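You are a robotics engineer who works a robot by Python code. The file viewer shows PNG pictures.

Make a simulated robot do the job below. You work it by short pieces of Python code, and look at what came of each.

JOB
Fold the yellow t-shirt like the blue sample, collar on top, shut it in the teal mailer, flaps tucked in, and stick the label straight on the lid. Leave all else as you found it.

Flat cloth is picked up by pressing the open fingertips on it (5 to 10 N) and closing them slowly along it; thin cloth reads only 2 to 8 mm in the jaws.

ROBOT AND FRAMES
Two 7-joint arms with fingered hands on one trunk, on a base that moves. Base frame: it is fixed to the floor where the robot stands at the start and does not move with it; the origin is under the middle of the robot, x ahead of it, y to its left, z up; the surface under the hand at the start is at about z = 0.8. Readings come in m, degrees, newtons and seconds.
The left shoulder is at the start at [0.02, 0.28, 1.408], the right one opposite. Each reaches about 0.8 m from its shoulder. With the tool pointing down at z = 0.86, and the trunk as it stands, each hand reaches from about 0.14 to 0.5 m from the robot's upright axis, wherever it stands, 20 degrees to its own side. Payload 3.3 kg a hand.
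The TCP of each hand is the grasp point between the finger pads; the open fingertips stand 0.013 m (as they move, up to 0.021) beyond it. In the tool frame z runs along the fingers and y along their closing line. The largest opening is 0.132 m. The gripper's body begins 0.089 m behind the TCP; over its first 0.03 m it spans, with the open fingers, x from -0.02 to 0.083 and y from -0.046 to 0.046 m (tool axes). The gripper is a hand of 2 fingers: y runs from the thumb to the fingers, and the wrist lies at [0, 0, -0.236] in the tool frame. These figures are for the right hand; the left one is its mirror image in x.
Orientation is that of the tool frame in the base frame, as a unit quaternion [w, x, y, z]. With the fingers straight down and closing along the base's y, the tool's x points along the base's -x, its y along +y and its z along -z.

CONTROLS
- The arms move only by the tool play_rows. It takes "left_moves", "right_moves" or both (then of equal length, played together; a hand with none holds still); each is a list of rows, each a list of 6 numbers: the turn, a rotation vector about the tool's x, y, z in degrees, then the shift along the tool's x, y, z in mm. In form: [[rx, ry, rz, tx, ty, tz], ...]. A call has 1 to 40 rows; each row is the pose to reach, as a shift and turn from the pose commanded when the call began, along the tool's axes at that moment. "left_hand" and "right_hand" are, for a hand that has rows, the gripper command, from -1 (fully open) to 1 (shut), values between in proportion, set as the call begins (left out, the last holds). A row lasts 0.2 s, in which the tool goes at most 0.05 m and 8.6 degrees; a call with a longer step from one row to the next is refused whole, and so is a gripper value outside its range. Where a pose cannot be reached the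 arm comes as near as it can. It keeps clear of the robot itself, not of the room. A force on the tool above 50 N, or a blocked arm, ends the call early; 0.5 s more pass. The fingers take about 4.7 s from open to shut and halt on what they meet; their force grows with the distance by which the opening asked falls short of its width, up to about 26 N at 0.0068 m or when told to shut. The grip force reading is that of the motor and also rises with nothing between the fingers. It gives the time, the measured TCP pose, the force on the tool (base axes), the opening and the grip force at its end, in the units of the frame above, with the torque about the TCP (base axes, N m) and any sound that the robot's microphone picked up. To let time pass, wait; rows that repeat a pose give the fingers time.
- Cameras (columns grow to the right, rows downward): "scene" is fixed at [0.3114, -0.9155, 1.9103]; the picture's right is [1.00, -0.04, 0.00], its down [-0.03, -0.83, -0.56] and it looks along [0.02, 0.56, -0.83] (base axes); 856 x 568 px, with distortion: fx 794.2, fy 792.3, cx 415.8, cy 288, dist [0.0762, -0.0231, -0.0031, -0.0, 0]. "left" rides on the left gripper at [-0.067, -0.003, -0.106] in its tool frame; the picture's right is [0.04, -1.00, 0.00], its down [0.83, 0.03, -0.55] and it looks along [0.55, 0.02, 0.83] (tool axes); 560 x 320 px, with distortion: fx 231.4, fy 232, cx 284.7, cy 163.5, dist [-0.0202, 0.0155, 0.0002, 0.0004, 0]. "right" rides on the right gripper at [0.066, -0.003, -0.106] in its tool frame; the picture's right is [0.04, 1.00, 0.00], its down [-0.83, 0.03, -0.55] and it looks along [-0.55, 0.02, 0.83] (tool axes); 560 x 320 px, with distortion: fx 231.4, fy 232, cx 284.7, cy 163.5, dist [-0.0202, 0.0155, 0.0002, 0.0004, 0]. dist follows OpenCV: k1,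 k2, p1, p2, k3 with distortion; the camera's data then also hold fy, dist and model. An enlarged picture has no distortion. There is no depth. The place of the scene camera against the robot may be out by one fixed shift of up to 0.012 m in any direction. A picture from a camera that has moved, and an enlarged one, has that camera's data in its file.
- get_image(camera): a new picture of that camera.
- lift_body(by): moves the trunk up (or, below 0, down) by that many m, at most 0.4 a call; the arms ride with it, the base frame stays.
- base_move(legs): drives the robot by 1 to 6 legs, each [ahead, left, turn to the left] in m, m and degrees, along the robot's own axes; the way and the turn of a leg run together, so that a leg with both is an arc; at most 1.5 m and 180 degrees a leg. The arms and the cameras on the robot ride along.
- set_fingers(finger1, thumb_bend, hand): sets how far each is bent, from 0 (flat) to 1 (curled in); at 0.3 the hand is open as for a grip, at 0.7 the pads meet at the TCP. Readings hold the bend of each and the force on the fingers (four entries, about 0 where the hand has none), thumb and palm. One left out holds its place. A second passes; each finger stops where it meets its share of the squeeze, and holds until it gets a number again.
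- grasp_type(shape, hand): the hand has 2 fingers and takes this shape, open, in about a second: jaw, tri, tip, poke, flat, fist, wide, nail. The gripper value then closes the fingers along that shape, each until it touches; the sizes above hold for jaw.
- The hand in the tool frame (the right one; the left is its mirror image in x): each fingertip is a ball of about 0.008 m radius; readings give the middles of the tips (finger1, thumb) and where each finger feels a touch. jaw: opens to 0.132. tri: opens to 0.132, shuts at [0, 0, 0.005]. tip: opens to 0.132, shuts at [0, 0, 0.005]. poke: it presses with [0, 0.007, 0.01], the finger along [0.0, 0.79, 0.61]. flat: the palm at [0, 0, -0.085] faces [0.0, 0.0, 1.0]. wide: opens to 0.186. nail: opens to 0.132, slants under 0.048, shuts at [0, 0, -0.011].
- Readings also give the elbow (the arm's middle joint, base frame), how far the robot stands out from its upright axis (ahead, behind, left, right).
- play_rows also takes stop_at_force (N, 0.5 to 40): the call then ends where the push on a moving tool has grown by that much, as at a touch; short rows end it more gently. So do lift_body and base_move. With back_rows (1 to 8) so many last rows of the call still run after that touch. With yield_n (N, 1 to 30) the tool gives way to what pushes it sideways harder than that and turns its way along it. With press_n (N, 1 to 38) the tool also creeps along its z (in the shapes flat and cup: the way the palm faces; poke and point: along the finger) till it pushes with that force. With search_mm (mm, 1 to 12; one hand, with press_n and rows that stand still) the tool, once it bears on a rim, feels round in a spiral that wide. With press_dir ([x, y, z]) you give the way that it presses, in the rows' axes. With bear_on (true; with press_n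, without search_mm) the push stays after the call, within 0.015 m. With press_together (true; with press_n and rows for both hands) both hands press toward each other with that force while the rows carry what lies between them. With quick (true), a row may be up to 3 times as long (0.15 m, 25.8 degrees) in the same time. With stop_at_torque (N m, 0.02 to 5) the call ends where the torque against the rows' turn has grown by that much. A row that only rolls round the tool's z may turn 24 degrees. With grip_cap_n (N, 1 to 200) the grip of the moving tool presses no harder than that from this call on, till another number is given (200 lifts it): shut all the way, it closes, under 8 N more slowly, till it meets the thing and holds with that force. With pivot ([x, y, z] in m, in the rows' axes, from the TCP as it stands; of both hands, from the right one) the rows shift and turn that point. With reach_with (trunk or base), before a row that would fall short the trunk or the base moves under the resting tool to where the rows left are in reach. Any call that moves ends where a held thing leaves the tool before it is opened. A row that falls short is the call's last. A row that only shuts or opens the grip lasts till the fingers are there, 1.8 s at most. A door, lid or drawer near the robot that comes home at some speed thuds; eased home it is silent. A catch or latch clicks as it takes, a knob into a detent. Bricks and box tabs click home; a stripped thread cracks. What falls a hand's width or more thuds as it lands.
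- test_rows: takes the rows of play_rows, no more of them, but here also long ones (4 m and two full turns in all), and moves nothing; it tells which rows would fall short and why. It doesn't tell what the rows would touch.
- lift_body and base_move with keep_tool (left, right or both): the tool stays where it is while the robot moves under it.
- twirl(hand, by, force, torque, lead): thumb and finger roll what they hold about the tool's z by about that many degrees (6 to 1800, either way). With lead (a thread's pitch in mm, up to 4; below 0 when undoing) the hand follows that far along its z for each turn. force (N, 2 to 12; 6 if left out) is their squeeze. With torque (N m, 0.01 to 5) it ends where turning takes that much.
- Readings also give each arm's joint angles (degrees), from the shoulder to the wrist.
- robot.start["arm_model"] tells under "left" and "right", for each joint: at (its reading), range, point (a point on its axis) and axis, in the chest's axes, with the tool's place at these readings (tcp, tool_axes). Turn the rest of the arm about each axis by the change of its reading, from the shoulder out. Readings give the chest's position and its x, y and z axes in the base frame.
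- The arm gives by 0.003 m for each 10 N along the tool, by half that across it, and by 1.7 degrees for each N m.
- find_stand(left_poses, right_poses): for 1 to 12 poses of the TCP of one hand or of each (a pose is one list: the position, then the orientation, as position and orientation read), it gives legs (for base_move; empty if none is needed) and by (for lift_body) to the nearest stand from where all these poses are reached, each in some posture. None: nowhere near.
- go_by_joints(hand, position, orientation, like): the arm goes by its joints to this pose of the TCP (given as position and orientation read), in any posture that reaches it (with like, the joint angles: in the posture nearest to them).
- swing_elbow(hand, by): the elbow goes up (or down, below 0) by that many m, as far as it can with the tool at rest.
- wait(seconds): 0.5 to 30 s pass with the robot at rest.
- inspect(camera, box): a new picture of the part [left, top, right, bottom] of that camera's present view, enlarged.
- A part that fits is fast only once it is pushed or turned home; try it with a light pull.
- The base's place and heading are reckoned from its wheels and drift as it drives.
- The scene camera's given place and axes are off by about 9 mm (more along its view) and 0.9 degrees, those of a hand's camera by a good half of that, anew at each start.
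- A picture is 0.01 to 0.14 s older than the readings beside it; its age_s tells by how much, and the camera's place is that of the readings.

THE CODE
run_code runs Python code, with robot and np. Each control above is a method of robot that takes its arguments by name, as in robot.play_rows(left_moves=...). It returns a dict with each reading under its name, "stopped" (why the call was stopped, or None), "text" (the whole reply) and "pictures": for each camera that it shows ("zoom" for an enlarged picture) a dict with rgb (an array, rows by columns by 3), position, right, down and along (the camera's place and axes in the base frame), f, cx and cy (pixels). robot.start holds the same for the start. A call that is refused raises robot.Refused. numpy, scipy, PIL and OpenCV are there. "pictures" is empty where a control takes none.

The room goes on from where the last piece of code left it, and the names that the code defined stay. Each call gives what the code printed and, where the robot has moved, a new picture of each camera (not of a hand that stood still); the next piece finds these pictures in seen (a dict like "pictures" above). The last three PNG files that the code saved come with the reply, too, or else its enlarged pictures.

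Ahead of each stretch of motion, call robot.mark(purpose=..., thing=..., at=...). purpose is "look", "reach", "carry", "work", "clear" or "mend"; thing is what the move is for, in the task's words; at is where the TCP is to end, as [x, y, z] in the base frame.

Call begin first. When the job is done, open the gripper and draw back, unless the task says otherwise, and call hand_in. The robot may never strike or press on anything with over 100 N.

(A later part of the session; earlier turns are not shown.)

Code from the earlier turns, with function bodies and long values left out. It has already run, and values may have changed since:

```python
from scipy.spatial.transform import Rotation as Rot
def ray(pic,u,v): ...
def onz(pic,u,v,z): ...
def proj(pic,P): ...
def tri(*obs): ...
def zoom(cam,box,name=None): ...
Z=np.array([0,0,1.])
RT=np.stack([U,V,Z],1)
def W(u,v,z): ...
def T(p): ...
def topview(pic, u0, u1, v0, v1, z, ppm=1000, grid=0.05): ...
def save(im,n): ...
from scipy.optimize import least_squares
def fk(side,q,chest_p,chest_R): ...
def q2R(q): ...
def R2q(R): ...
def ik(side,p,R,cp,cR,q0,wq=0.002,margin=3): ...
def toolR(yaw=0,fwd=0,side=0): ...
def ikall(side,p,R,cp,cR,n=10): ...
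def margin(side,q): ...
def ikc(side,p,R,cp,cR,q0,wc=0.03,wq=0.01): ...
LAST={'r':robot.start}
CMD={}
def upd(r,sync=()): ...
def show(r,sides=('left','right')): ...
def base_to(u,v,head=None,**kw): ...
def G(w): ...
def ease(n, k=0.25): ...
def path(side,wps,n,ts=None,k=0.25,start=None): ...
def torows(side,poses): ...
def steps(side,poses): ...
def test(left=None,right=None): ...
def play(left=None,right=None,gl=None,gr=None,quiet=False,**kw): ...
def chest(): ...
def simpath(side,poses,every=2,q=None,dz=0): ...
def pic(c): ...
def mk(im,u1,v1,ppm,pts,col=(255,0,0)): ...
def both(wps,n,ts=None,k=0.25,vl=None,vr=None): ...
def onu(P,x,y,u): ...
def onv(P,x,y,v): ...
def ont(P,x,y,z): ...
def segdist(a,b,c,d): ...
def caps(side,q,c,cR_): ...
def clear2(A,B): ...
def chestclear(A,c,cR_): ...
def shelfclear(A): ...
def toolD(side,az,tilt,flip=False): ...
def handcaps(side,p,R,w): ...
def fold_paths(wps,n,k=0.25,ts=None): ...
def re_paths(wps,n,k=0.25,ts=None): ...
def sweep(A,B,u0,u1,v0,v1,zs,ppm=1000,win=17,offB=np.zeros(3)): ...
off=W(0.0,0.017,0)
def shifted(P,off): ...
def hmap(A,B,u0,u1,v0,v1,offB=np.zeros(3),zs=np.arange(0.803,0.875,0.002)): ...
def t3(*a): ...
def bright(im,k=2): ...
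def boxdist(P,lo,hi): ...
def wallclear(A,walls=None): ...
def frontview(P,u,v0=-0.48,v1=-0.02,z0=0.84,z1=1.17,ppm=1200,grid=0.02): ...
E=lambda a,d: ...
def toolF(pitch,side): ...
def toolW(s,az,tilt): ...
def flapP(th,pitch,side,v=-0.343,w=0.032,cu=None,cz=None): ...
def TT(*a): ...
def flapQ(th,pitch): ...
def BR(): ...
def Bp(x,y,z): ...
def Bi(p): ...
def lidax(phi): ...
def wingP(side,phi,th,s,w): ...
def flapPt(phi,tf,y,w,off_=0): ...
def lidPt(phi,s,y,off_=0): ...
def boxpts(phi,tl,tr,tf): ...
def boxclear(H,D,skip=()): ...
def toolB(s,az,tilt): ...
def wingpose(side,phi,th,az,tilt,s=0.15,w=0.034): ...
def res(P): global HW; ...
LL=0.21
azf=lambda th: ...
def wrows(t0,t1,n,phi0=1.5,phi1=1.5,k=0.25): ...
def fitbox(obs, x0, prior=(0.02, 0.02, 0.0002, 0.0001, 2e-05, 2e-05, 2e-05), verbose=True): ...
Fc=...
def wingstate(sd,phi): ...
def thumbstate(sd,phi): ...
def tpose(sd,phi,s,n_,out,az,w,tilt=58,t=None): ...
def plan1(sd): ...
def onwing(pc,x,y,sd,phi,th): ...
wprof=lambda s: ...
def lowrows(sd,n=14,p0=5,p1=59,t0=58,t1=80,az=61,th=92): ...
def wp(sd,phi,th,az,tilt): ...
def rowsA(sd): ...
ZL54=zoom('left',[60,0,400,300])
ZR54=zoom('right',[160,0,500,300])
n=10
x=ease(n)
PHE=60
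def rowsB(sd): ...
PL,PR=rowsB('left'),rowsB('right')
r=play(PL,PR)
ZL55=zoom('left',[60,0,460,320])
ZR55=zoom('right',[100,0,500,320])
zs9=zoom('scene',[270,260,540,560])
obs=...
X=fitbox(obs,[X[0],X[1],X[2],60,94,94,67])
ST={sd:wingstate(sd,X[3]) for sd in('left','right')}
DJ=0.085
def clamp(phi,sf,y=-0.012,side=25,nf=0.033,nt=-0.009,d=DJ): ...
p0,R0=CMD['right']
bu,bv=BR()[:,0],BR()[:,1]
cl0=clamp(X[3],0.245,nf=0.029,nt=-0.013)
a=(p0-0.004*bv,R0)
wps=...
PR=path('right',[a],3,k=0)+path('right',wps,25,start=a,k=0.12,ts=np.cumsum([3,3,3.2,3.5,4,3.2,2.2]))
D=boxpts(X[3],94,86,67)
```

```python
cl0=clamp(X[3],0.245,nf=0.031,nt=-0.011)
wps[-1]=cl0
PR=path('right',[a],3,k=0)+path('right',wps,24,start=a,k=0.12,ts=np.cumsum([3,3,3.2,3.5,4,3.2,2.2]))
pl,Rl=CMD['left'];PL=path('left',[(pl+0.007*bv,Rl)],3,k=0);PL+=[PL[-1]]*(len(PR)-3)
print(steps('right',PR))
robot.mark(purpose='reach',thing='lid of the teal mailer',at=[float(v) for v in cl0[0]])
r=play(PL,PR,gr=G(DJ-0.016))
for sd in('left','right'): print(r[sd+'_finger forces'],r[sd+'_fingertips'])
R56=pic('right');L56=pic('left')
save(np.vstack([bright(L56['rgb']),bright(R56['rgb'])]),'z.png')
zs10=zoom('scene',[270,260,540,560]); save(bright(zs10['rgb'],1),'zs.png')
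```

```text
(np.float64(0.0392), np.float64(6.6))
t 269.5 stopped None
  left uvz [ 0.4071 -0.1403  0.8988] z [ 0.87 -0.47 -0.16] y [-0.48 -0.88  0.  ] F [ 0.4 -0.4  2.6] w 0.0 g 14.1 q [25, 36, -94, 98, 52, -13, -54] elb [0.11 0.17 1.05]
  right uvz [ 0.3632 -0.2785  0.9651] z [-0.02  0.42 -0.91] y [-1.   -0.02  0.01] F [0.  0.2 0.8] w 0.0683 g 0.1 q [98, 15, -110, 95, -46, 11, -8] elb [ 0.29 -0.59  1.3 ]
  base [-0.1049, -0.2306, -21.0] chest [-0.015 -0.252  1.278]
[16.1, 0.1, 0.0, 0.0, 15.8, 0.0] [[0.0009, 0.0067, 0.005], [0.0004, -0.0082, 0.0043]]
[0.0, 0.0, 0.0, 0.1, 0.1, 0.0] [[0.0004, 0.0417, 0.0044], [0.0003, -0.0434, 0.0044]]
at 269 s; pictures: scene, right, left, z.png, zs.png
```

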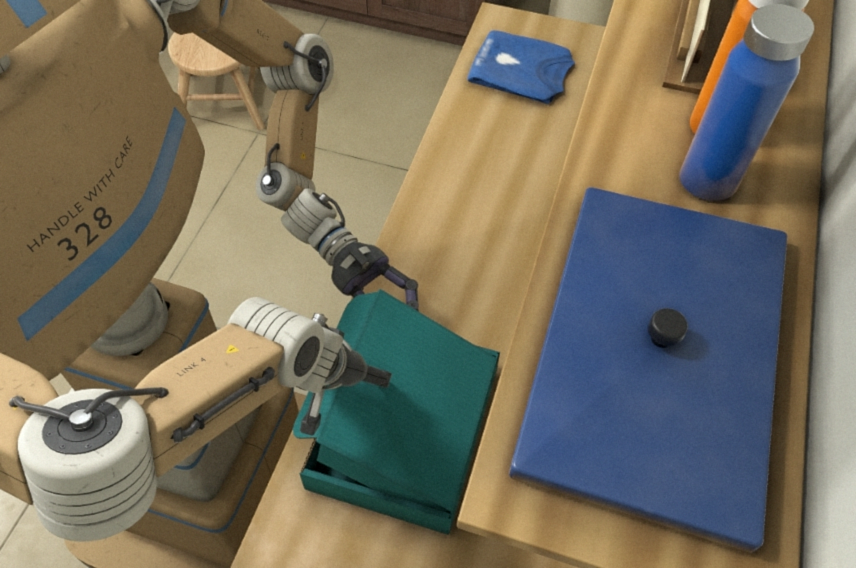

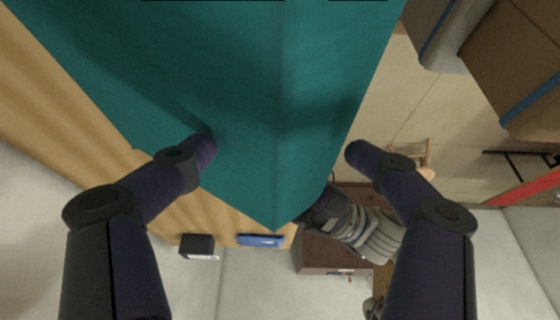

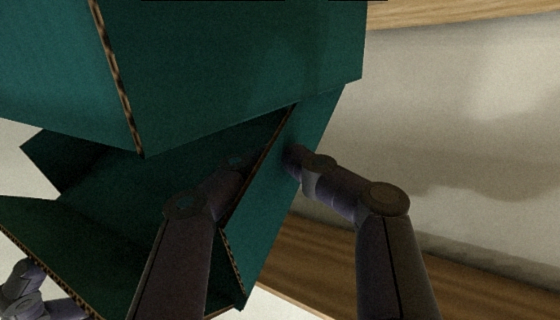

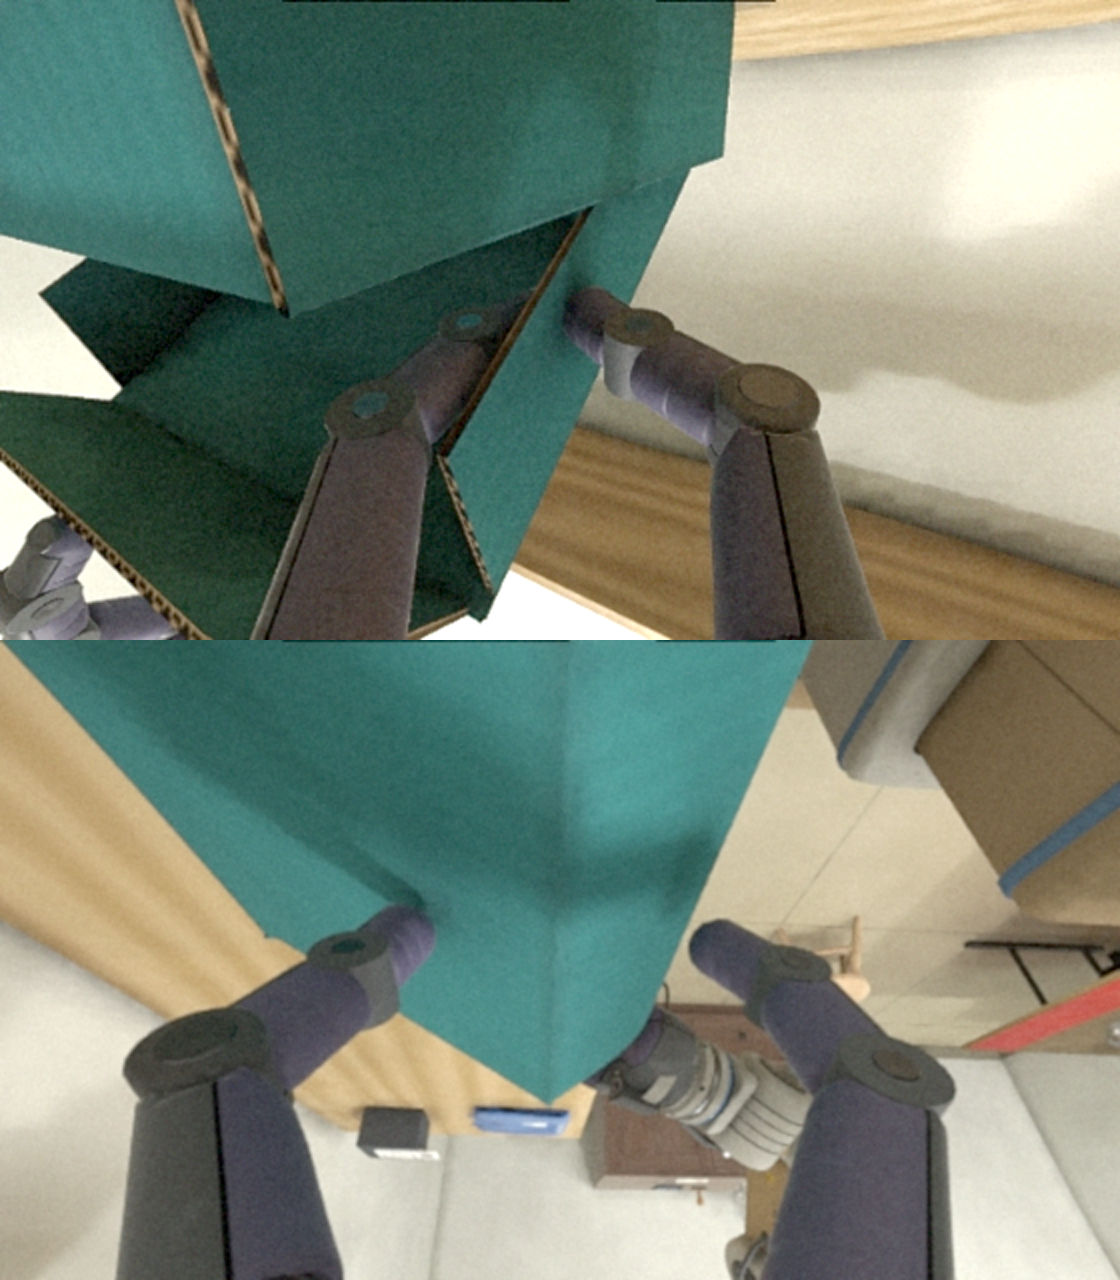

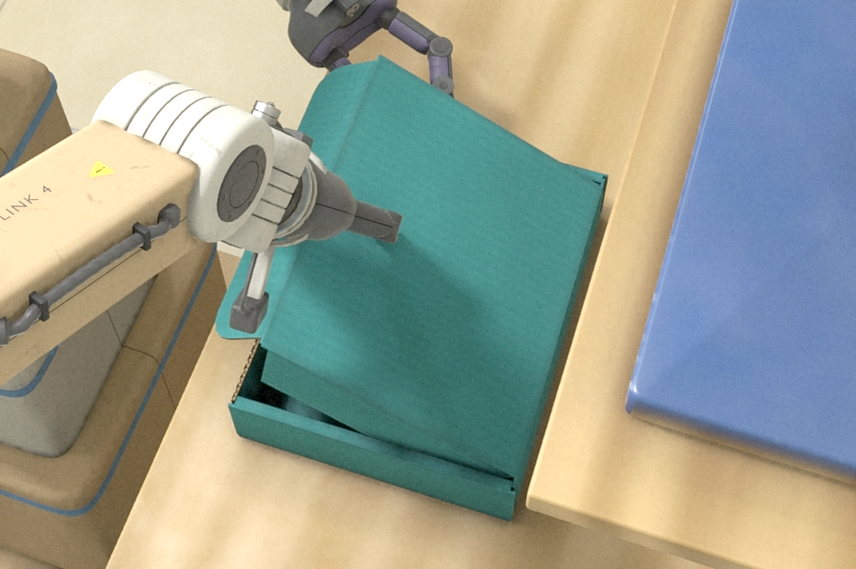

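```python
upd(LAST['r'],('left','right'))
p0,R0=CMD['left'];WP=0.024
Rpin=toolB('left',48,28)
def pinpose(phi,h=0,s=0.014,y=0.04): return lidPt(phi,s,y,0.009)+h*Z-Rpin@np.array([0,WP/2+0.008,0.005]),Rpin
hov=pinpose(72,0.006)
wps=[(p0-0.035*bu+0.0*bv-0.002*Z,toolB('left',55,80)),(p0-0.062*bu+0.016*bv-0.003*Z,toolB('left',45,76)),(p0-0.066*bu+0.06*bv+0.012*Z,toolB('left',36,66)),(p0+0.0*bu+0.075*bv+0.06*Z,toolB('left',36,48)),(hov[0]+0.05*bv+0.045*Z-0.02*bu,toolB('left',45,32)),(hov[0]+0.02*Z,Rpin),hov]
PL=[CMD['left']]*2+path('left',wps,24,k=0.12,ts=np.cumsum([3,2.8,3,4,4.2,2.8,1.8]))
N=len(PL);phs=np.r_[[60.5]*11,60.5+(72.5-60.5)*ease(10),[72.5]*(N-21)]
PR=[CMD['right']]*2+path('right',[clamp(60.5,0.245)],2,k=0)+[clamp(f,0.245) for f in phs[4:]]
test(PL,PR)
for i in range(0,N):
    w=min(WP,max(0.002,0.0056*(i+1)-0.002));D=boxpts(phs[i],86,86,67);HL=handcaps('left',*PL[i],w);o=boxclear(HL,D)
    print(i,T(PL[i][0]).round(3),o['wl'],o['flap'],o['lid'],o['walls'],'hands %.3f'%clear2(HL,handcaps('right',*PR[i],0.069))[0])
qL=simpath('left',PL,5);qR=simpath('right',PR,13);c,cR=chest();print(clear2(caps('left',qL,c,cR),caps('right',qR,c,cR)))
```

```text
L steps (np.float64(0.0456), np.float64(4.4))
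R steps (np.float64(0.0054), np.float64(1.5))
every row is in reach
left fingertips at the last pose, as now bent (base frame): [[0.436, -0.392, 0.884], [0.449, -0.384, 0.885]]
right fingertips at the last pose, as now bent (base frame): [[0.188, -0.368, 0.908], [0.266, -0.397, 0.927]]
0 [ 0.407 -0.14   0.899] (-0.002, 'f1') (0.013, 'f3') (0.028, 't1') (0.022, 't1') hands 0.104
1 [ 0.407 -0.14   0.899] (0.001, 'f1') (0.013, 'f3') (0.028, 't1') (0.022, 't1') hands 0.103
2 [ 0.403 -0.141  0.899] (0.003, 't1') (0.012, 'f3') (0.03, 't1') (0.022, 't1') hands 0.101
3 [ 0.395 -0.142  0.898] (0.004, 't1') (0.013, 'f3') (0.034, 't1') (0.021, 't1') hands 0.099
4 [ 0.384 -0.142  0.897] (0.004, 't1') (0.017, 'f3') (0.039, 't1') (0.021, 't1') hands 0.100
5 [ 0.373 -0.141  0.897] (0.005, 't1') (0.021, 'f2') (0.045, 't1') (0.02, 't1') hands 0.104
6 [ 0.362 -0.138  0.896] (0.007, 't1') (0.023, 'f2') (0.051, 't1') (0.02, 't1') hands 0.111
7 [ 0.351 -0.133  0.896] (0.013, 't1') (0.025, 'f2') (0.057, 't1') (0.02, 'f1') hands 0.117
8 [ 0.345 -0.124  0.896] (0.021, 't1') (0.027, 'f2') (0.063, 't1') (0.018, 'f1') hands 0.127
9 [ 0.341 -0.109  0.898] (0.029, 'f1') (0.031, 'f2') (0.071, 't1') (0.021, 'f1') hands 0.142
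10 [ 0.338 -0.091  0.904] (0.041, 'f1') (0.04, 'f2') (0.077, 'f1') (0.034, 'f1') hands 0.160
11 [ 0.34  -0.081  0.911] (0.047, 'f1') (0.044, 'f2') (0.075, 'f1') (0.045, 'f1') hands 0.168
12 [ 0.35  -0.078  0.922] (0.045, 'f1') (0.042, 'f2') (0.063, 'f1') (0.056, 'f1') hands 0.167
13 [ 0.367 -0.074  0.938] (0.046, 'f1') (0.046, 'f2') (0.052, 'f1') (0.071, 'f1') hands 0.170
14 [ 0.386 -0.069  0.952] (0.052, 'f1') (0.05, 'f2') (0.05, 'f2') (0.086, 'f1') hands 0.177
15 [ 0.406 -0.065  0.959] (0.055, 'f2') (0.056, 'f2') (0.055, 'f2') (0.093, 'f1') hands 0.179
16 [ 0.431 -0.072  0.957] (0.053, 'f2') (0.06, 'f2') (0.053, 'f2') (0.087, 'f1') hands 0.169
17 [ 0.466 -0.094  0.951] (0.045, 'f2') (0.064, 'f3') (0.045, 'f2') (0.074, 'f1') hands 0.150
18 [ 0.5   -0.123  0.944] (0.041, 'f1') (0.088, 'f3') (0.041, 'f1') (0.064, 'f1') hands 0.123
19 [ 0.524 -0.151  0.936] (0.047, 'f1') (0.112, 'f3') (0.042, 'f1') (0.056, 't1') hands 0.104
20 [ 0.535 -0.174  0.929] (0.049, 't1') (0.111, 'cam') (0.038, 'f1') (0.049, 't1') hands 0.090
21 [ 0.544 -0.196  0.92 ] (0.054, 't1') (0.108, 'cam') (0.033, 'f1') (0.041, 't1') hands 0.081
22 [ 0.549 -0.207  0.911] (0.055, 't2') (0.107, 'cam') (0.025, 'f1') (0.031, 'f1') hands 0.079
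23 [ 0.549 -0.207  0.901] (0.048, 't2') (0.104, 'cam') (0.015, 'f1') (0.022, 'f1') hands 0.079
24 [ 0.549 -0.207  0.893] (0.042, 't2') (0.102, 'cam') (0.008, 'f1') (0.015, 'f1') hands 0.080
25 [ 0.549 -0.207  0.889] (0.04, 't2') (0.101, 'cam') (0.005, 'f1') (0.011, 'f1') hands 0.080
   4 [ 0.384 -0.142  0.897] [ 25  38 -96 101  51 -11 -54] err 0.000 0.0 elb [0.1  0.19 1.05] j5 [0.13 0.03 0.94]
   9 [ 0.341 -0.109  0.898] [  34   56 -102  111   33   -4  -48] err 0.000 0.0 elb [0.11 0.26 1.12] j5 [0.14 0.11 0.99]
   14 [ 0.386 -0.069  0.952] [ 65  65 -96 120 -14 -13 -20] err 0.000 0.0 elb [0.14 0.28 1.21] j5 [0.25 0.14 1.13]
   19 [ 0.524 -0.151  0.936] [ 82  23 -95  77 -47 -10   4] err 0.000 0.0 elb [0.28 0.12 1.23] j5 [ 0.42 -0.02  1.19]
   24 [ 0.549 -0.207  0.893] [ 79   2 -99  46 -47  -4   3] err 0.000 0.0 elb [0.29 0.01 1.22] j5 [ 0.44 -0.11  1.16]
   25 [ 0.549 -0.207  0.889] [ 79   1 -99  45 -47  -3   2] err 0.000 0.0 elb [0.29 0.01 1.21] j5 [ 0.44 -0.11  1.16]
   12 [ 0.359 -0.281  0.957] [  97   16 -111   99  -45    5   -8] err 0.000 0.0 elb [ 0.29 -0.59  1.3 ] j5 [ 0.35 -0.41  1.24]
   25 [ 0.346 -0.281  0.922] [  92   17 -114  108  -40  -16  -10] err 0.000 0.0 elb [ 0.29 -0.59  1.28] j5 [ 0.31 -0.41  1.19]
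(np.float64(0.10968725989491757), 'f1b', 'f2b')
at 269 s; pictures: scene
```

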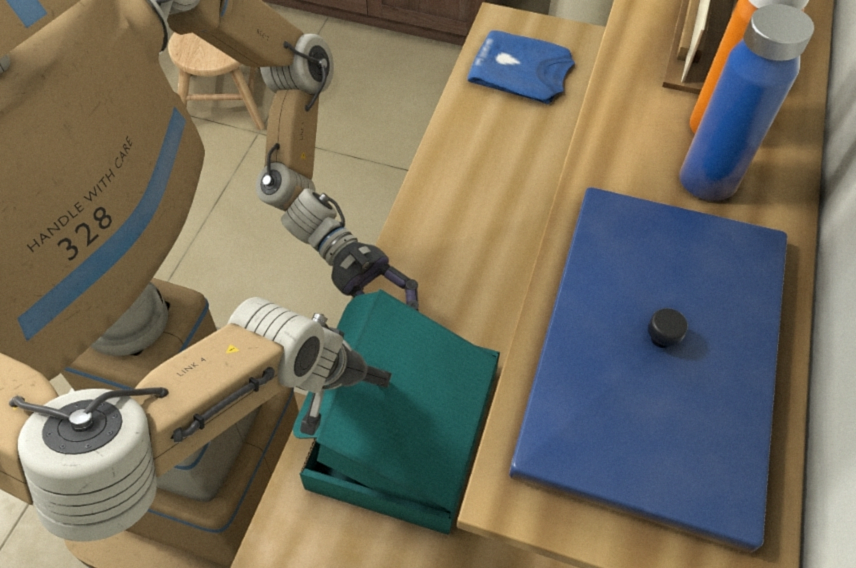

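```python
robot.mark(purpose='work',thing='lid of the teal mailer',at=[float(v) for v in PR[-1][0]])
r=play(PL,PR,gl=G(WP))
for sd in('left','right'): print(r[sd+'_finger forces'],r[sd+'_fingertips'])
R57=pic('right');L57=pic('left')
save(np.vstack([bright(L57['rgb']),bright(R57['rgb'])]),'z.png')
zs11=zoom('scene',[270,290,520,550]); save(bright(zs11['rgb'],1),'zs.png')
```

```text
t 276.5 stopped None
  left uvz [ 0.5484 -0.2088  0.8888] z [ 0.35 -0.31 -0.88] y [-0.66 -0.75  0.  ] F [-0.1 -0.4  0.4] w 0.0265 g 0.1 q [79, 3, -99, 48, -47, -5, 3] elb [0.29 0.01 1.22]
  right uvz [ 0.3456 -0.2816  0.9219] z [ 0.19  0.43 -0.88] y [-0.98 -0.01 -0.21] F [-0.3  0.6  1.5] w 0.0686 g 0.0 q [92, 17, -114, 109, -41, -17, -9] elb [ 0.28 -0.6   1.27]
  base [-0.1049, -0.2307, -21.0] chest [-0.013 -0.253  1.279]
[0.1, 0.0, 0.0, 0.0, 0.1, 0.0] [[0.0006, 0.0202, 0.0056], [-0.0001, -0.0203, 0.0041]]
[0.0, 0.0, 0.1, 0.1, 1.0, 0.0] [[0.0004, 0.0417, 0.0044], [0.0003, -0.0434, 0.0044]]
at 277 s; pictures: scene, right, left, z.png, zs.png
```

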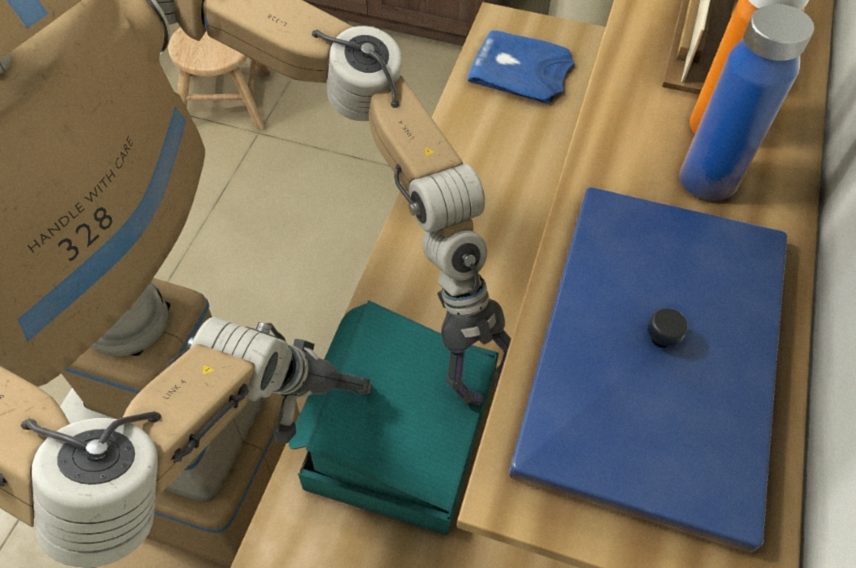

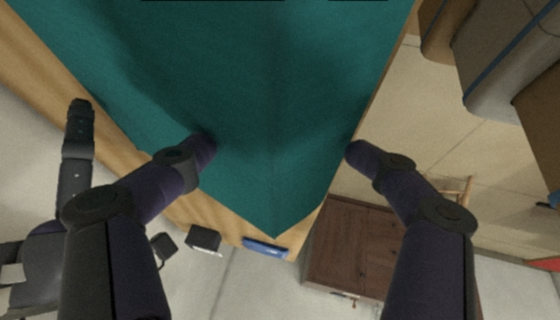

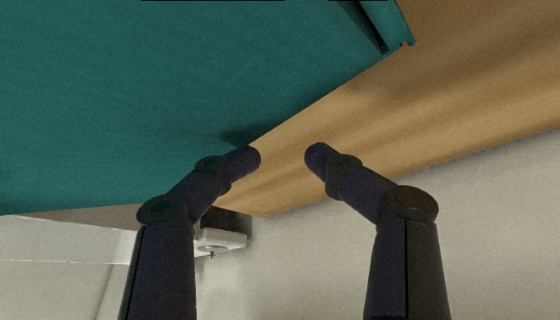

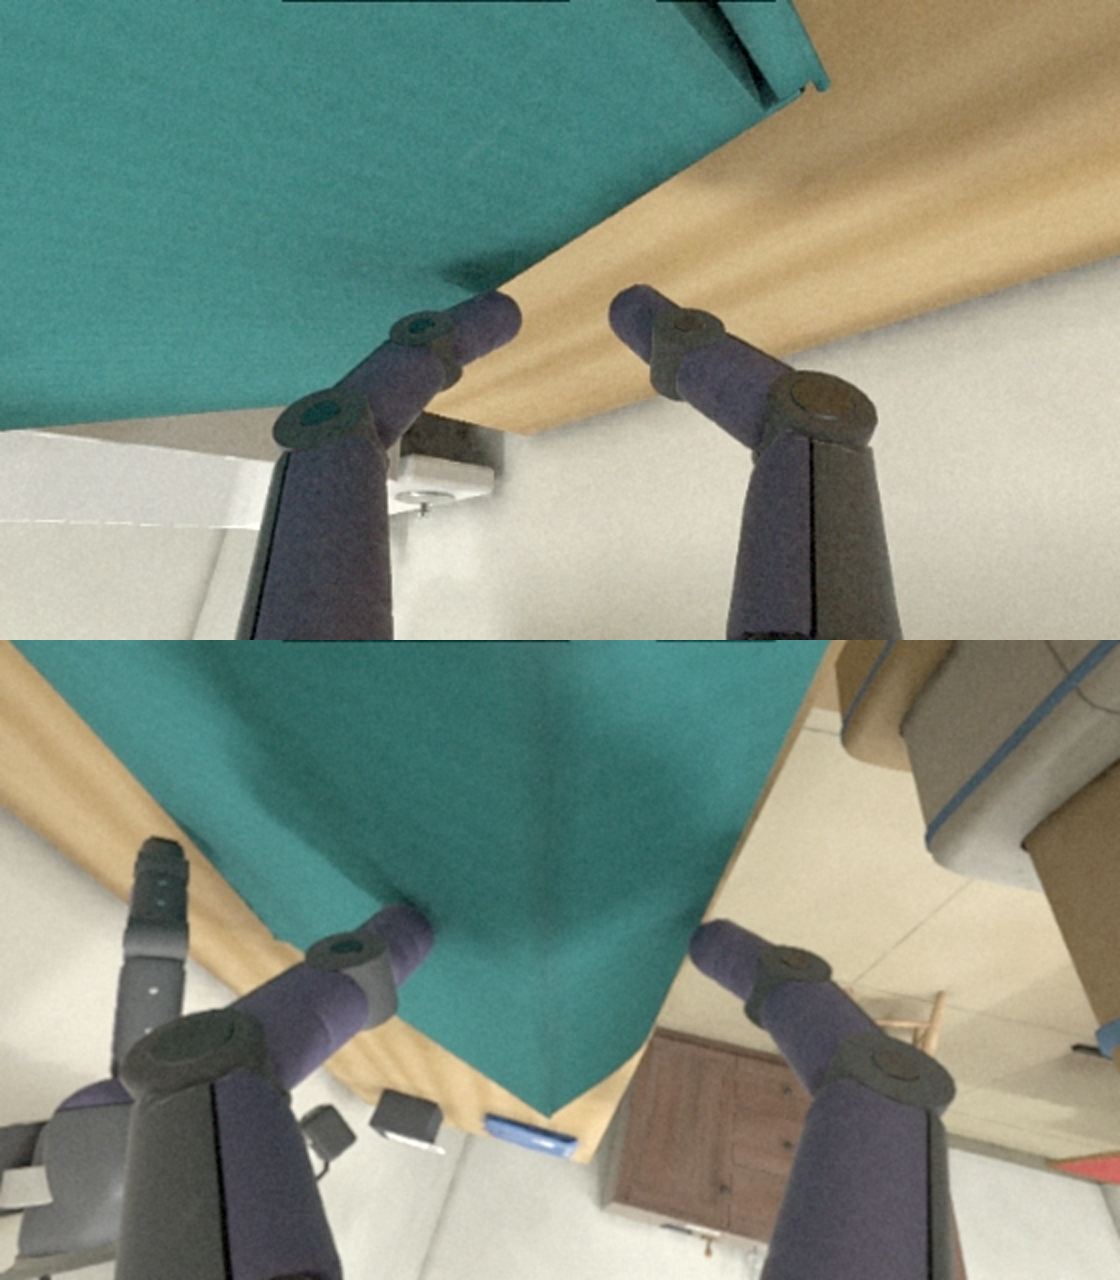

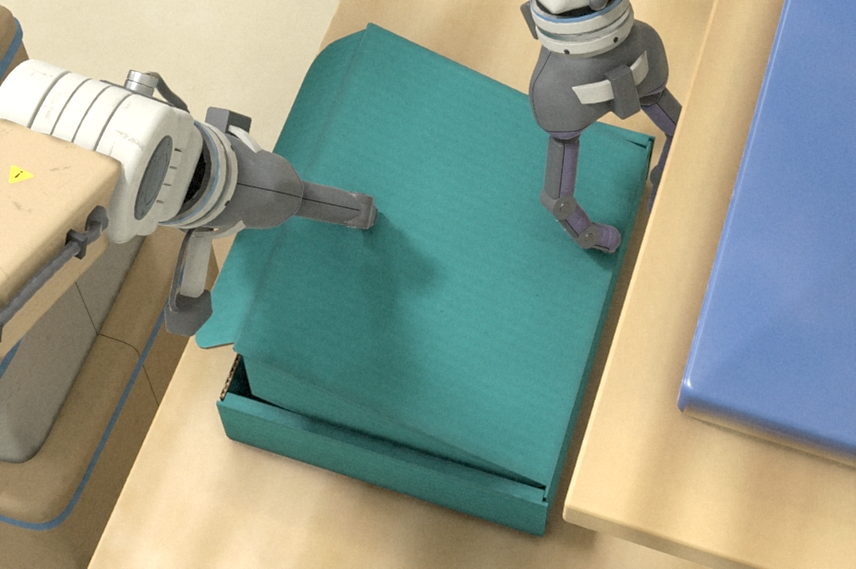

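```python
def sceneoff(pc,pts,P):
    def f(o):
        S_=shifted(pc,o);out=[]
        for x,y,k in pts:
            oo,d=ray(S_,x,y);q=Fc[k](P)-oo;out+=list(q-d*(q@d))
        return np.r_[out,(o-off)*0.05]
    s=least_squares(f,off);print('scene off',T(s.x),np.abs(s.fun).max().round(4));return s.x
off2=sceneoff(zs9,[(382,55,'crL'),(267,343,'crR'),(232,402,'FRo'),(517,489,'BR'),(608,174,'BL')],X)
S11=shifted(zs11,off2)
obs=[(L57,829/2,88/2,Fc['BL'],1),(R57,550/2,(1117-640)/2,Fc['crL'],1),(R57,273/2,(938-640)/2,Fc['BL'],0.5),
(S11,370,24,Fc['crL'],0.6),(S11,237,349,Fc['crR'],0.6),(S11,218,401,Fc['FRo'],0.6),(S11,547,505,Fc['BR'],0.6),(S11,653,138,Fc['BL'],0.6)]
X=fitbox(obs,[X[0],X[1],X[2],72,86,86,67])
upd(LAST['r'],('left','right'))
def lidco(p,phi):
    es,n=lidax(phi);m=Bi(p)-np.array([0,0,0.866]);return np.array([m@es,m@n,m[1]]).round(4)
for sd in('left','right'):
    print(sd,[lidco(CMD[sd][0]+CMD[sd][1]@np.array(t),X[3]) for t in r[sd+'_fingertips']])
print('hinge edge from L',[Bi(W(*ont(L57,x/2,y/2,0.867))).round(4) for x,y in[(760,114),(640,196),(520,276)]])
es,n=lidax(X[3])
for x,y in[(690,945),(750,815),(815,670)]:
    o,d=ray(R57,x/2,(y-640)/2);ts=np.linspace(0.03,0.25,500);C=flapPt(X[3],0,0,0)
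    Q=np.array([lidco(o+d*t,X[3]) for t in ts]);rad=np.hypot(Q[:,0]-LL,Q[:,1]);i=np.where((rad[:-1]>0.055)!=(rad[1:]>0.055))[0]
    print('flap edge',[(Q[j],round(np.degrees(np.arctan2(Q[j,1],Q[j,0]-LL)),1)) for j in i],rad.min())
```

```text
scene off [0.0016 0.0093 0.0115] 0.0025
fit [ 0.5459 -0.2698  0.3478 70.9468 86.     86.     67.    ]
  resid mm [2.4 0.5 0.4 2.1 0.8 1.4 1.5 1. ]
left [array([ 0.0137, -0.0145,  0.0438]), array([-0.0105, -0.0239,  0.0749])]
right [array([ 0.2412,  0.0378, -0.0094]), array([ 0.1685, -0.0064, -0.0086])]
hinge edge from L [array([-0.0027,  0.1204,  0.867 ]), array([-0.0012,  0.0887,  0.867 ]), array([0.0003, 0.0416, 0.867 ])]
flap edge [(array([0.232 , 0.0503, 0.0099]), np.float64(66.4))] 0.02553840245590941
flap edge [(array([ 0.2316,  0.0505, -0.044 ]), np.float64(66.8))] 0.025338705570727184
flap edge [(array([ 0.231 ,  0.0507, -0.0757]), np.float64(67.5))] 0.025051147678300086
at 277 s; pictures: none, as the robot has not moved
```

```python
pl,Rl=CMD['left']
pe=pl-0.003*bu-0.003*Z
robot.mark(purpose='work',thing='teal mailer',at=[float(v) for v in pe-0.004*Z])
r=play(path('left',[(pe,Rl)],2,k=0)+[(pe,Rl)]*3,None,press_n=12,bear_on=True,press_dir=[float(v) for v in Rl.T@(-Z)])
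print(r['left_finger forces'])
PHI=71.9
upd(r,('right',));pr,Rr=CMD['right'];es,n=lidax(PHI);esw=BR()@es
f0=lidco(pr+Rr@np.array(r['right_fingertips'][0]),PHI);print(f0)
ds=0.208-f0[0]
PR=path('right',[(pr+ds*esw,Rr)],8)
robot.mark(purpose='work',thing='tuck flap of the teal mailer',at=[float(v) for v in PR[-1][0]])
r=play(None,PR);show(r,('left',))
print(r['right_finger forces'],r['right_fingertips'],r['left_finger forces'])
R58=pic('right');L58=pic('left')
save(np.vstack([bright(L58['rgb']),bright(R58['rgb'])]),'z.png')
zs12=zoom('scene',[280,400,400,510]); save(bright(zs12['rgb'],1),'zs.png')
```

```text
resync left 0.0036 0.6
t 278.0 stopped None
  left uvz [ 0.5464 -0.2099  0.8825] z [ 0.35 -0.32 -0.88] y [-0.66 -0.75  0.01] F [-0.9 -0.2 15.3] w 0.0218 g 0.0 q [78, 3, -99, 48, -46, -5, 3] elb [0.29 0.01 1.21]
  base [-0.1049, -0.2306, -21.0] chest [-0.015 -0.253  1.279]
[14.0, 0.0, 0.1, 0.1, 0.0, 0.0]
[ 0.2419  0.0338 -0.0096]
t 280.1 stopped None
  right uvz [ 0.3766 -0.2813  0.9122] z [ 0.19  0.43 -0.88] y [-0.98 -0.02 -0.21] F [-4.5  0.3  3.2] w 0.0659 g 1.7 q [90, 16, -114, 100, -39, -12, -15] elb [ 0.28 -0.59  1.27]
  base [-0.1049, -0.2306, -21.0] chest [-0.015 -0.253  1.279]
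t 280.1 stopped None
  left uvz [ 0.5475 -0.2079  0.8831] z [ 0.36 -0.32 -0.88] y [-0.66 -0.75  0.  ] F [ 2.1  1.5 12. ] w 0.0222 g 0.1 q [78, 3, -99, 48, -46, -5, 3] elb [0.29 0.01 1.21]
  base [-0.1049, -0.2306, -21.0] chest [-0.015 -0.253  1.279]
[3.6, 0.0, 0.0, 0.1, 2.0, 0.1] [[-0.0005, 0.0439, 0.0053], [0.0001, -0.0382, 0.004]] [11.7, 0.0, 0.0, 0.1, 0.1, 0.0]
at 280 s; pictures: scene, right, left, z.png, zs.png
```

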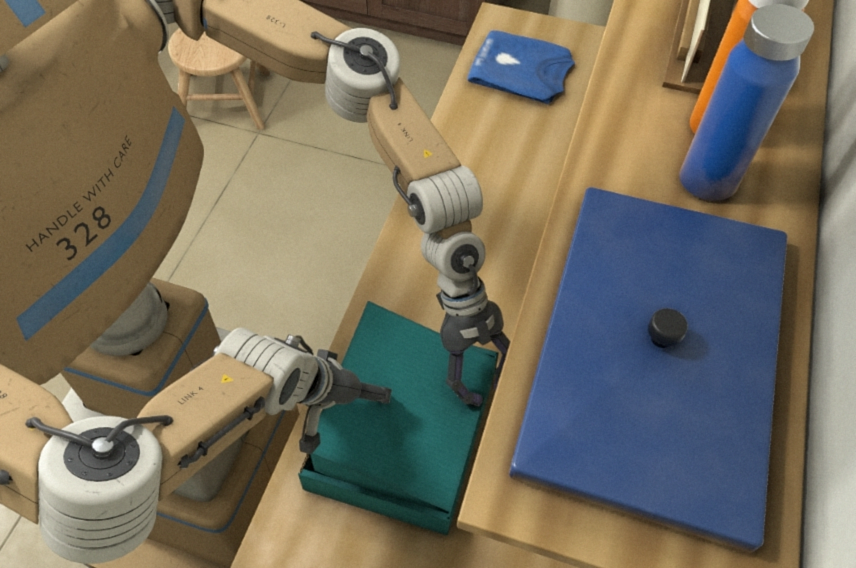

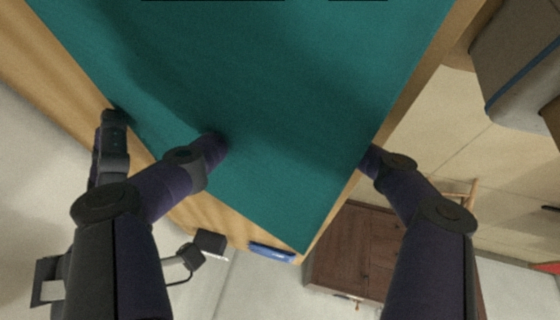

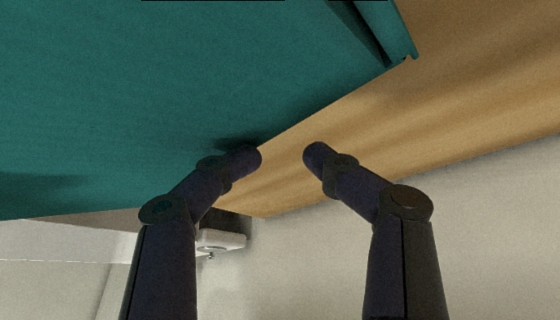

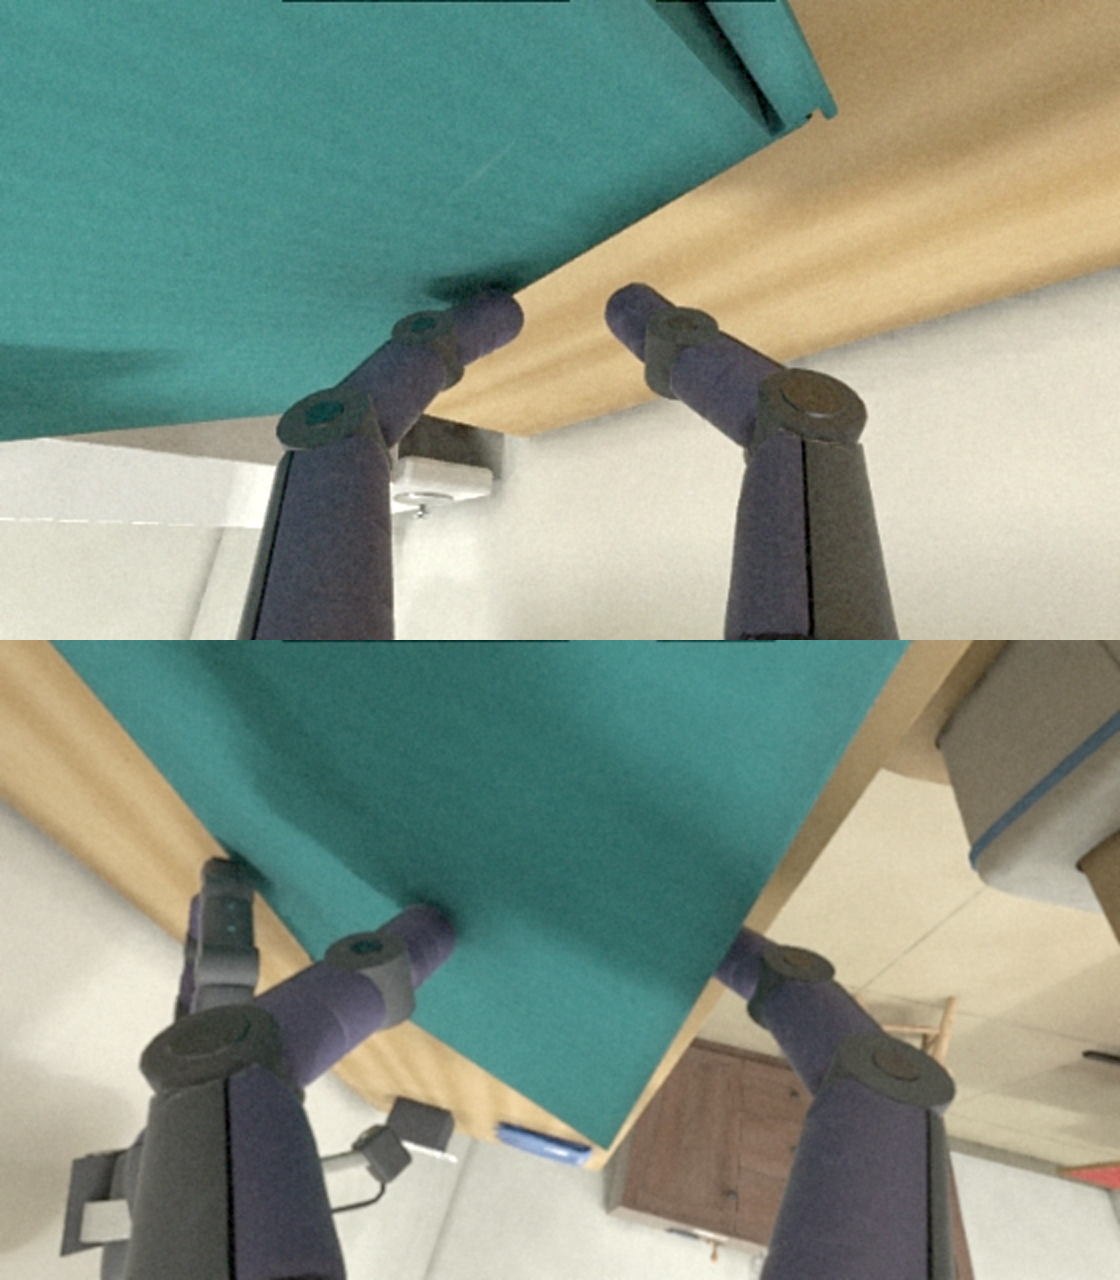

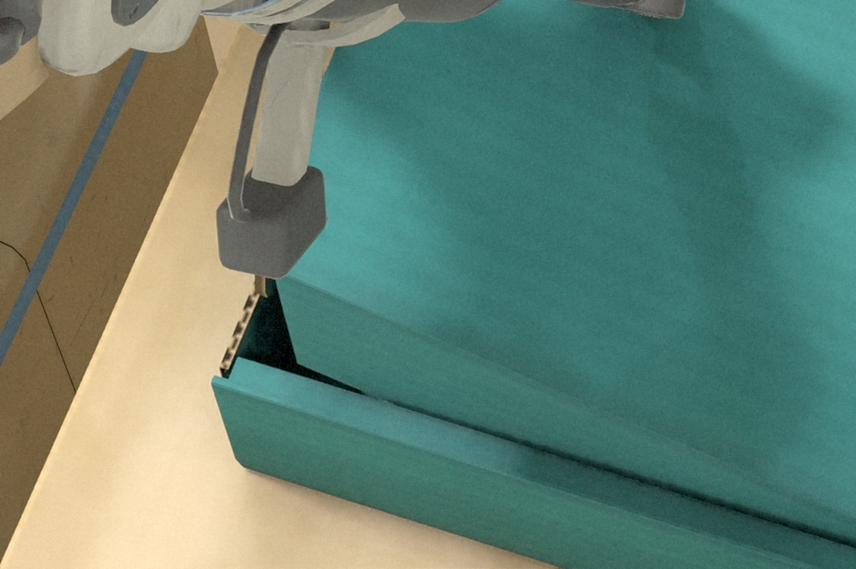

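```python
S12=shifted(zs12,off2)
def ony(pc,x,y,yy):
    o,d=ray(pc,x,y);ob=Bi(o);db=BR().T@d;return (ob+db*(yy-ob[1])/db[1]).round(4)
def onzb(pc,x,y,z):
    o,d=ray(pc,x,y);ob=Bi(o);db=BR().T@d;return (ob+db*(z-ob[2])/db[2]).round(4)
print('wall top',onzb(S12,224,370,0.866),onzb(S12,252,300,0.866),'corner',onzb(S12,212,378,0.866))
print('flap edge',ony(S12,259,277,-0.119),ony(S12,263,295,-0.119),'wing front',ony(S12,277,281,-0.121),ony(S12,297,363,-0.124))
upd(r,('right',));pr,Rr=CMD['right']
for t in r['right_fingertips']: print(Bi(pr+Rr@np.array(t)).round(4),lidco(pr+Rr@np.array(t),73))
print('crease from R',[onzb(R58,x/2,(y-640)/2,0.866+0.21*np.sin(np.radians(b))) for b in(16,17,18) for x,y in[(610,1148)]])
z4=zoom('scene',[298,440,333,485]);save(bright(z4['rgb'],1),'zs.png')
```

```text
wall top [-0.2125 -0.1302  0.866 ] [-0.2129 -0.1095  0.866 ] corner [-0.2147 -0.1332  0.866 ]
flap edge [-0.2013 -0.119   0.9125] [-0.2017 -0.119   0.9001] wing front [-0.1947 -0.121   0.9194] [-0.1934 -0.124   0.871 ]
[-0.2113 -0.0082  0.8983] [ 0.2115  0.0309 -0.0082]
[-0.1313 -0.0085  0.9168] [ 0.1404 -0.0102 -0.0085]
crease from R [array([-0.2037,  0.1609,  0.9239]), array([-0.2021,  0.1431,  0.9274]), array([-0.2006,  0.1254,  0.9309])]
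at 280 s; pictures: zs.png
```

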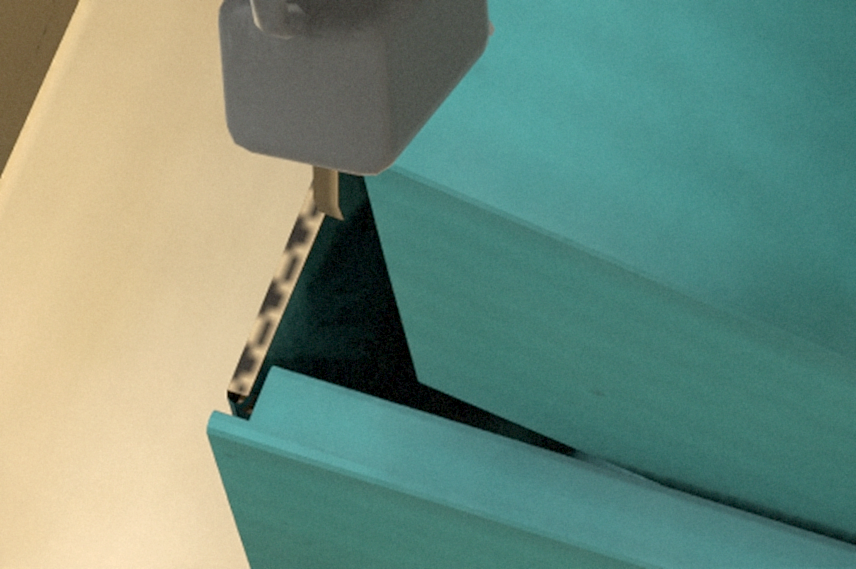

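```python
def aboutH(pose,deg):
    p,R=pose;h=Bp(0,0,0.866);Q=Rot.from_rotvec(-bv*np.radians(deg)).as_matrix()   # closing direction
    return h+Q@(p-h),Q@R
bu,bv=BR()[:,0],BR()[:,1]
a1=aboutH((pr,Rr),5.8);es1=BR()@lidax(78)[0]
a2=aboutH((a1[0]+0.019*es1,a1[1]),0.7)
print(Bi(a1[0]),Bi(a2[0]),[Bi(q[0]+q[1]@np.array(r['right_fingertips'][0])) for q in(a1,a2)])
PR=path('right',[a1,a2],10,ts=[1,1.9])
robot.mark(purpose='work',thing='tuck flap of the teal mailer',at=[float(v) for v in PR[-1][0]])
r=play(None,PR,stop_at_force=14);show(r,('left',))
print(r['right_finger forces'],r['right_fingertips'],r['left_finger forces'])
R59=pic('right');save(bright(R59['rgb']),'z.png')
zs13=zoom('scene',[280,400,400,510]); save(bright(zs13['rgb'],1),'zs.png')
```

```text
[-0.1731 -0.0105  0.8949] [-0.1921 -0.0105  0.8965] [array([-0.2134, -0.0082,  0.8768]), array([-0.2322, -0.0082,  0.8779])]
t 282.6 stopped None
  right uvz [ 0.3548 -0.2815  0.8957] z [ 0.28  0.42 -0.86] y [-0.95 -0.01 -0.32] F [0.6 0.6 1.7] w 0.0706 g 0.0 q [88, 16, -118, 108, -36, -26, -14] elb [ 0.28 -0.59  1.25]
  base [-0.1049, -0.2306, -21.0] chest [-0.014 -0.253  1.278]
t 282.6 stopped None
  left uvz [ 0.5477 -0.2073  0.8824] z [ 0.36 -0.31 -0.88] y [-0.66 -0.75  0.  ] F [ 1.7  2.3 11.4] w 0.023 g 0.1 q [78, 3, -99, 48, -46, -5, 3] elb [0.29 0.01 1.21]
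  base [-0.1049, -0.2306, -21.0] chest [-0.014 -0.253  1.278]
[0.0, 0.0, 0.1, 0.0, 1.3, 0.0] [[0.0, 0.0417, 0.0052], [0.0, -0.045, 0.0048]] [11.1, 0.1, 0.1, 0.0, 0.1, 0.0]
at 283 s; pictures: scene, right, z.png, zs.png
```

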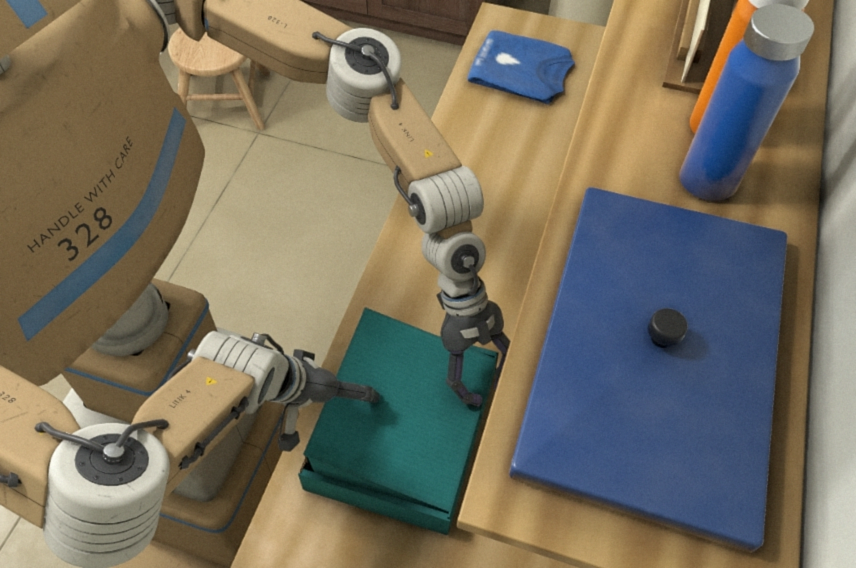

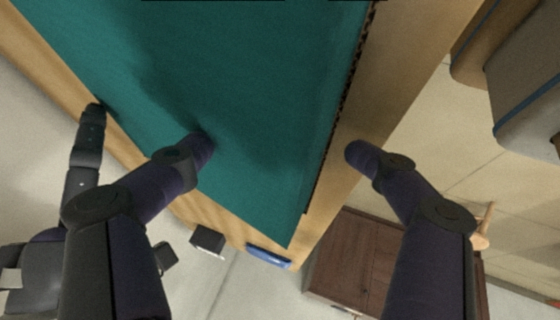

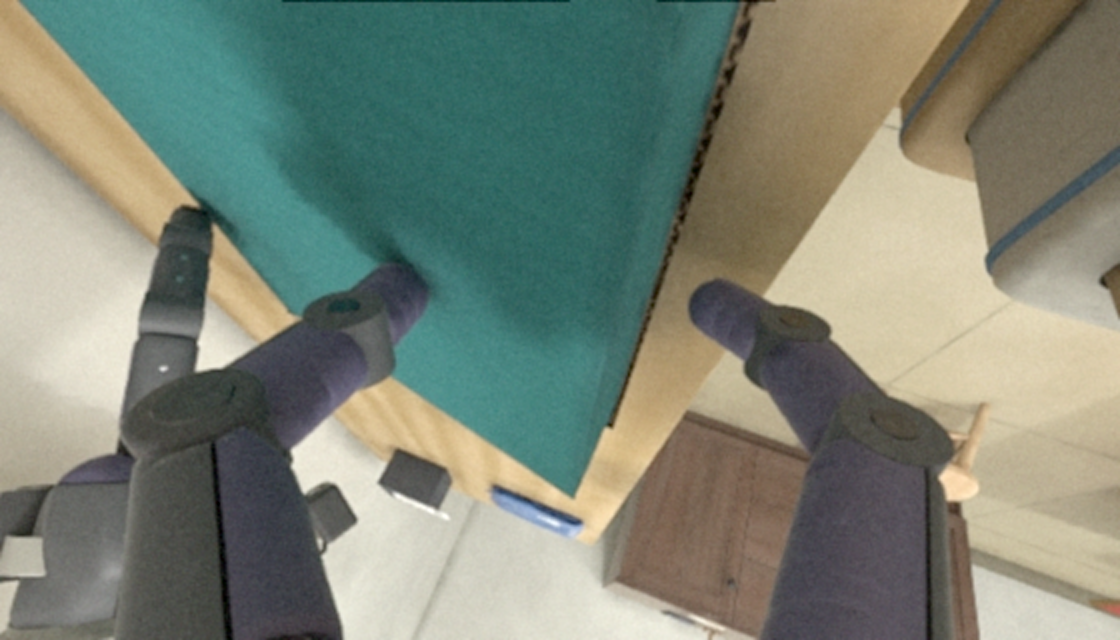

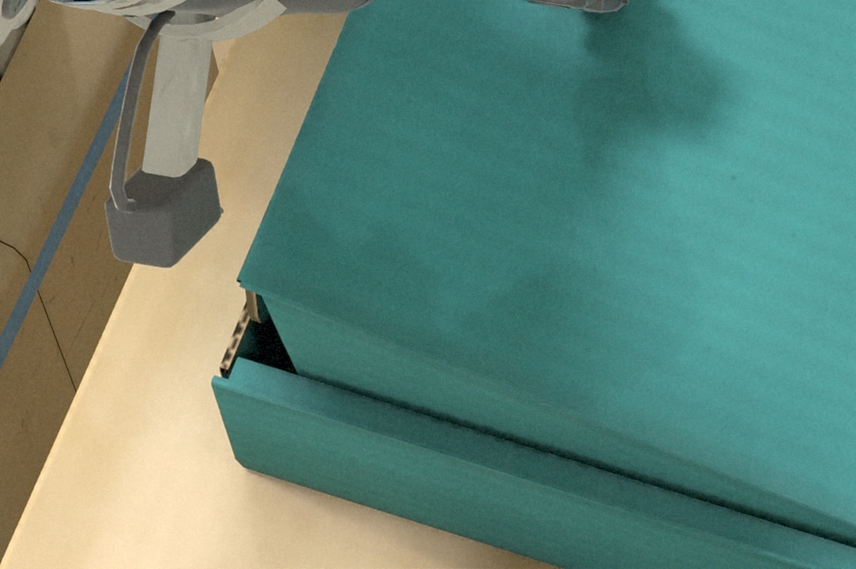

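```python
upd(r,('right',));pr,Rr=CMD['right']
th_=Bi(pr+Rr@np.array(r['right_fingertips'][1]));print(th_)
pe=pr-(th_[2]-0.8745+0.006)*Z-0.005*bu
PR=path('right',[(pe,Rr)],9,k=0.15)
robot.mark(purpose='work',thing='lid of the teal mailer',at=[float(v) for v in pe+0.004*Z])
r=play(None,PR,stop_at_force=13);show(r,('left',))
print(r['right_finger forces'],r['right_fingertips'],r['left_finger forces'])
print(Bi(np.array(r['right_position'])+q2R(r['right_orientation'])@np.array(r['right_fingertips'][1])))
print([l for l in r['text'].split('\n') if 'sound' in l or 'click' in l or 'heard' in l])
R60=pic('right');save(bright(R60['rgb']),'z.png')
zs14=zoom('scene',[280,400,400,510]); save(bright(zs14['rgb'],1),'zs.png')
```

```text
[-0.1471 -0.0082  0.9058]
t 284.9 stopped None
  right uvz [ 0.3496 -0.2812  0.8603] z [ 0.29  0.42 -0.86] y [-0.95 -0.02 -0.32] F [-0.5  0.3  7. ] w 0.069 g 0.1 q [83, 16, -120, 105, -30, -29, -20] elb [ 0.28 -0.59  1.23]
  base [-0.1049, -0.2306, -21.0] chest [-0.015 -0.253  1.278]
t 284.9 stopped None
  left uvz [ 0.5472 -0.2072  0.8806] z [ 0.36 -0.31 -0.88] y [-0.66 -0.75  0.  ] F [ 2.1  1.8 11.4] w 0.023 g 0.1 q [78, 3, -99, 48, -46, -5, 3] elb [0.29 0.01 1.21]
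  base [-0.1049, -0.2306, -21.0] chest [-0.015 -0.253  1.278]
[0.0, 0.0, 0.0, 0.1, 6.7, 0.1] [[0.0, 0.0417, 0.0052], [-0.0001, -0.0425, 0.0051]] [11.2, 0.0, 0.0, 0.0, 0.1, 0.0]
[-0.1547 -0.0076  0.8697]
[]
at 285 s; pictures: scene, right, z.png, zs.png
```

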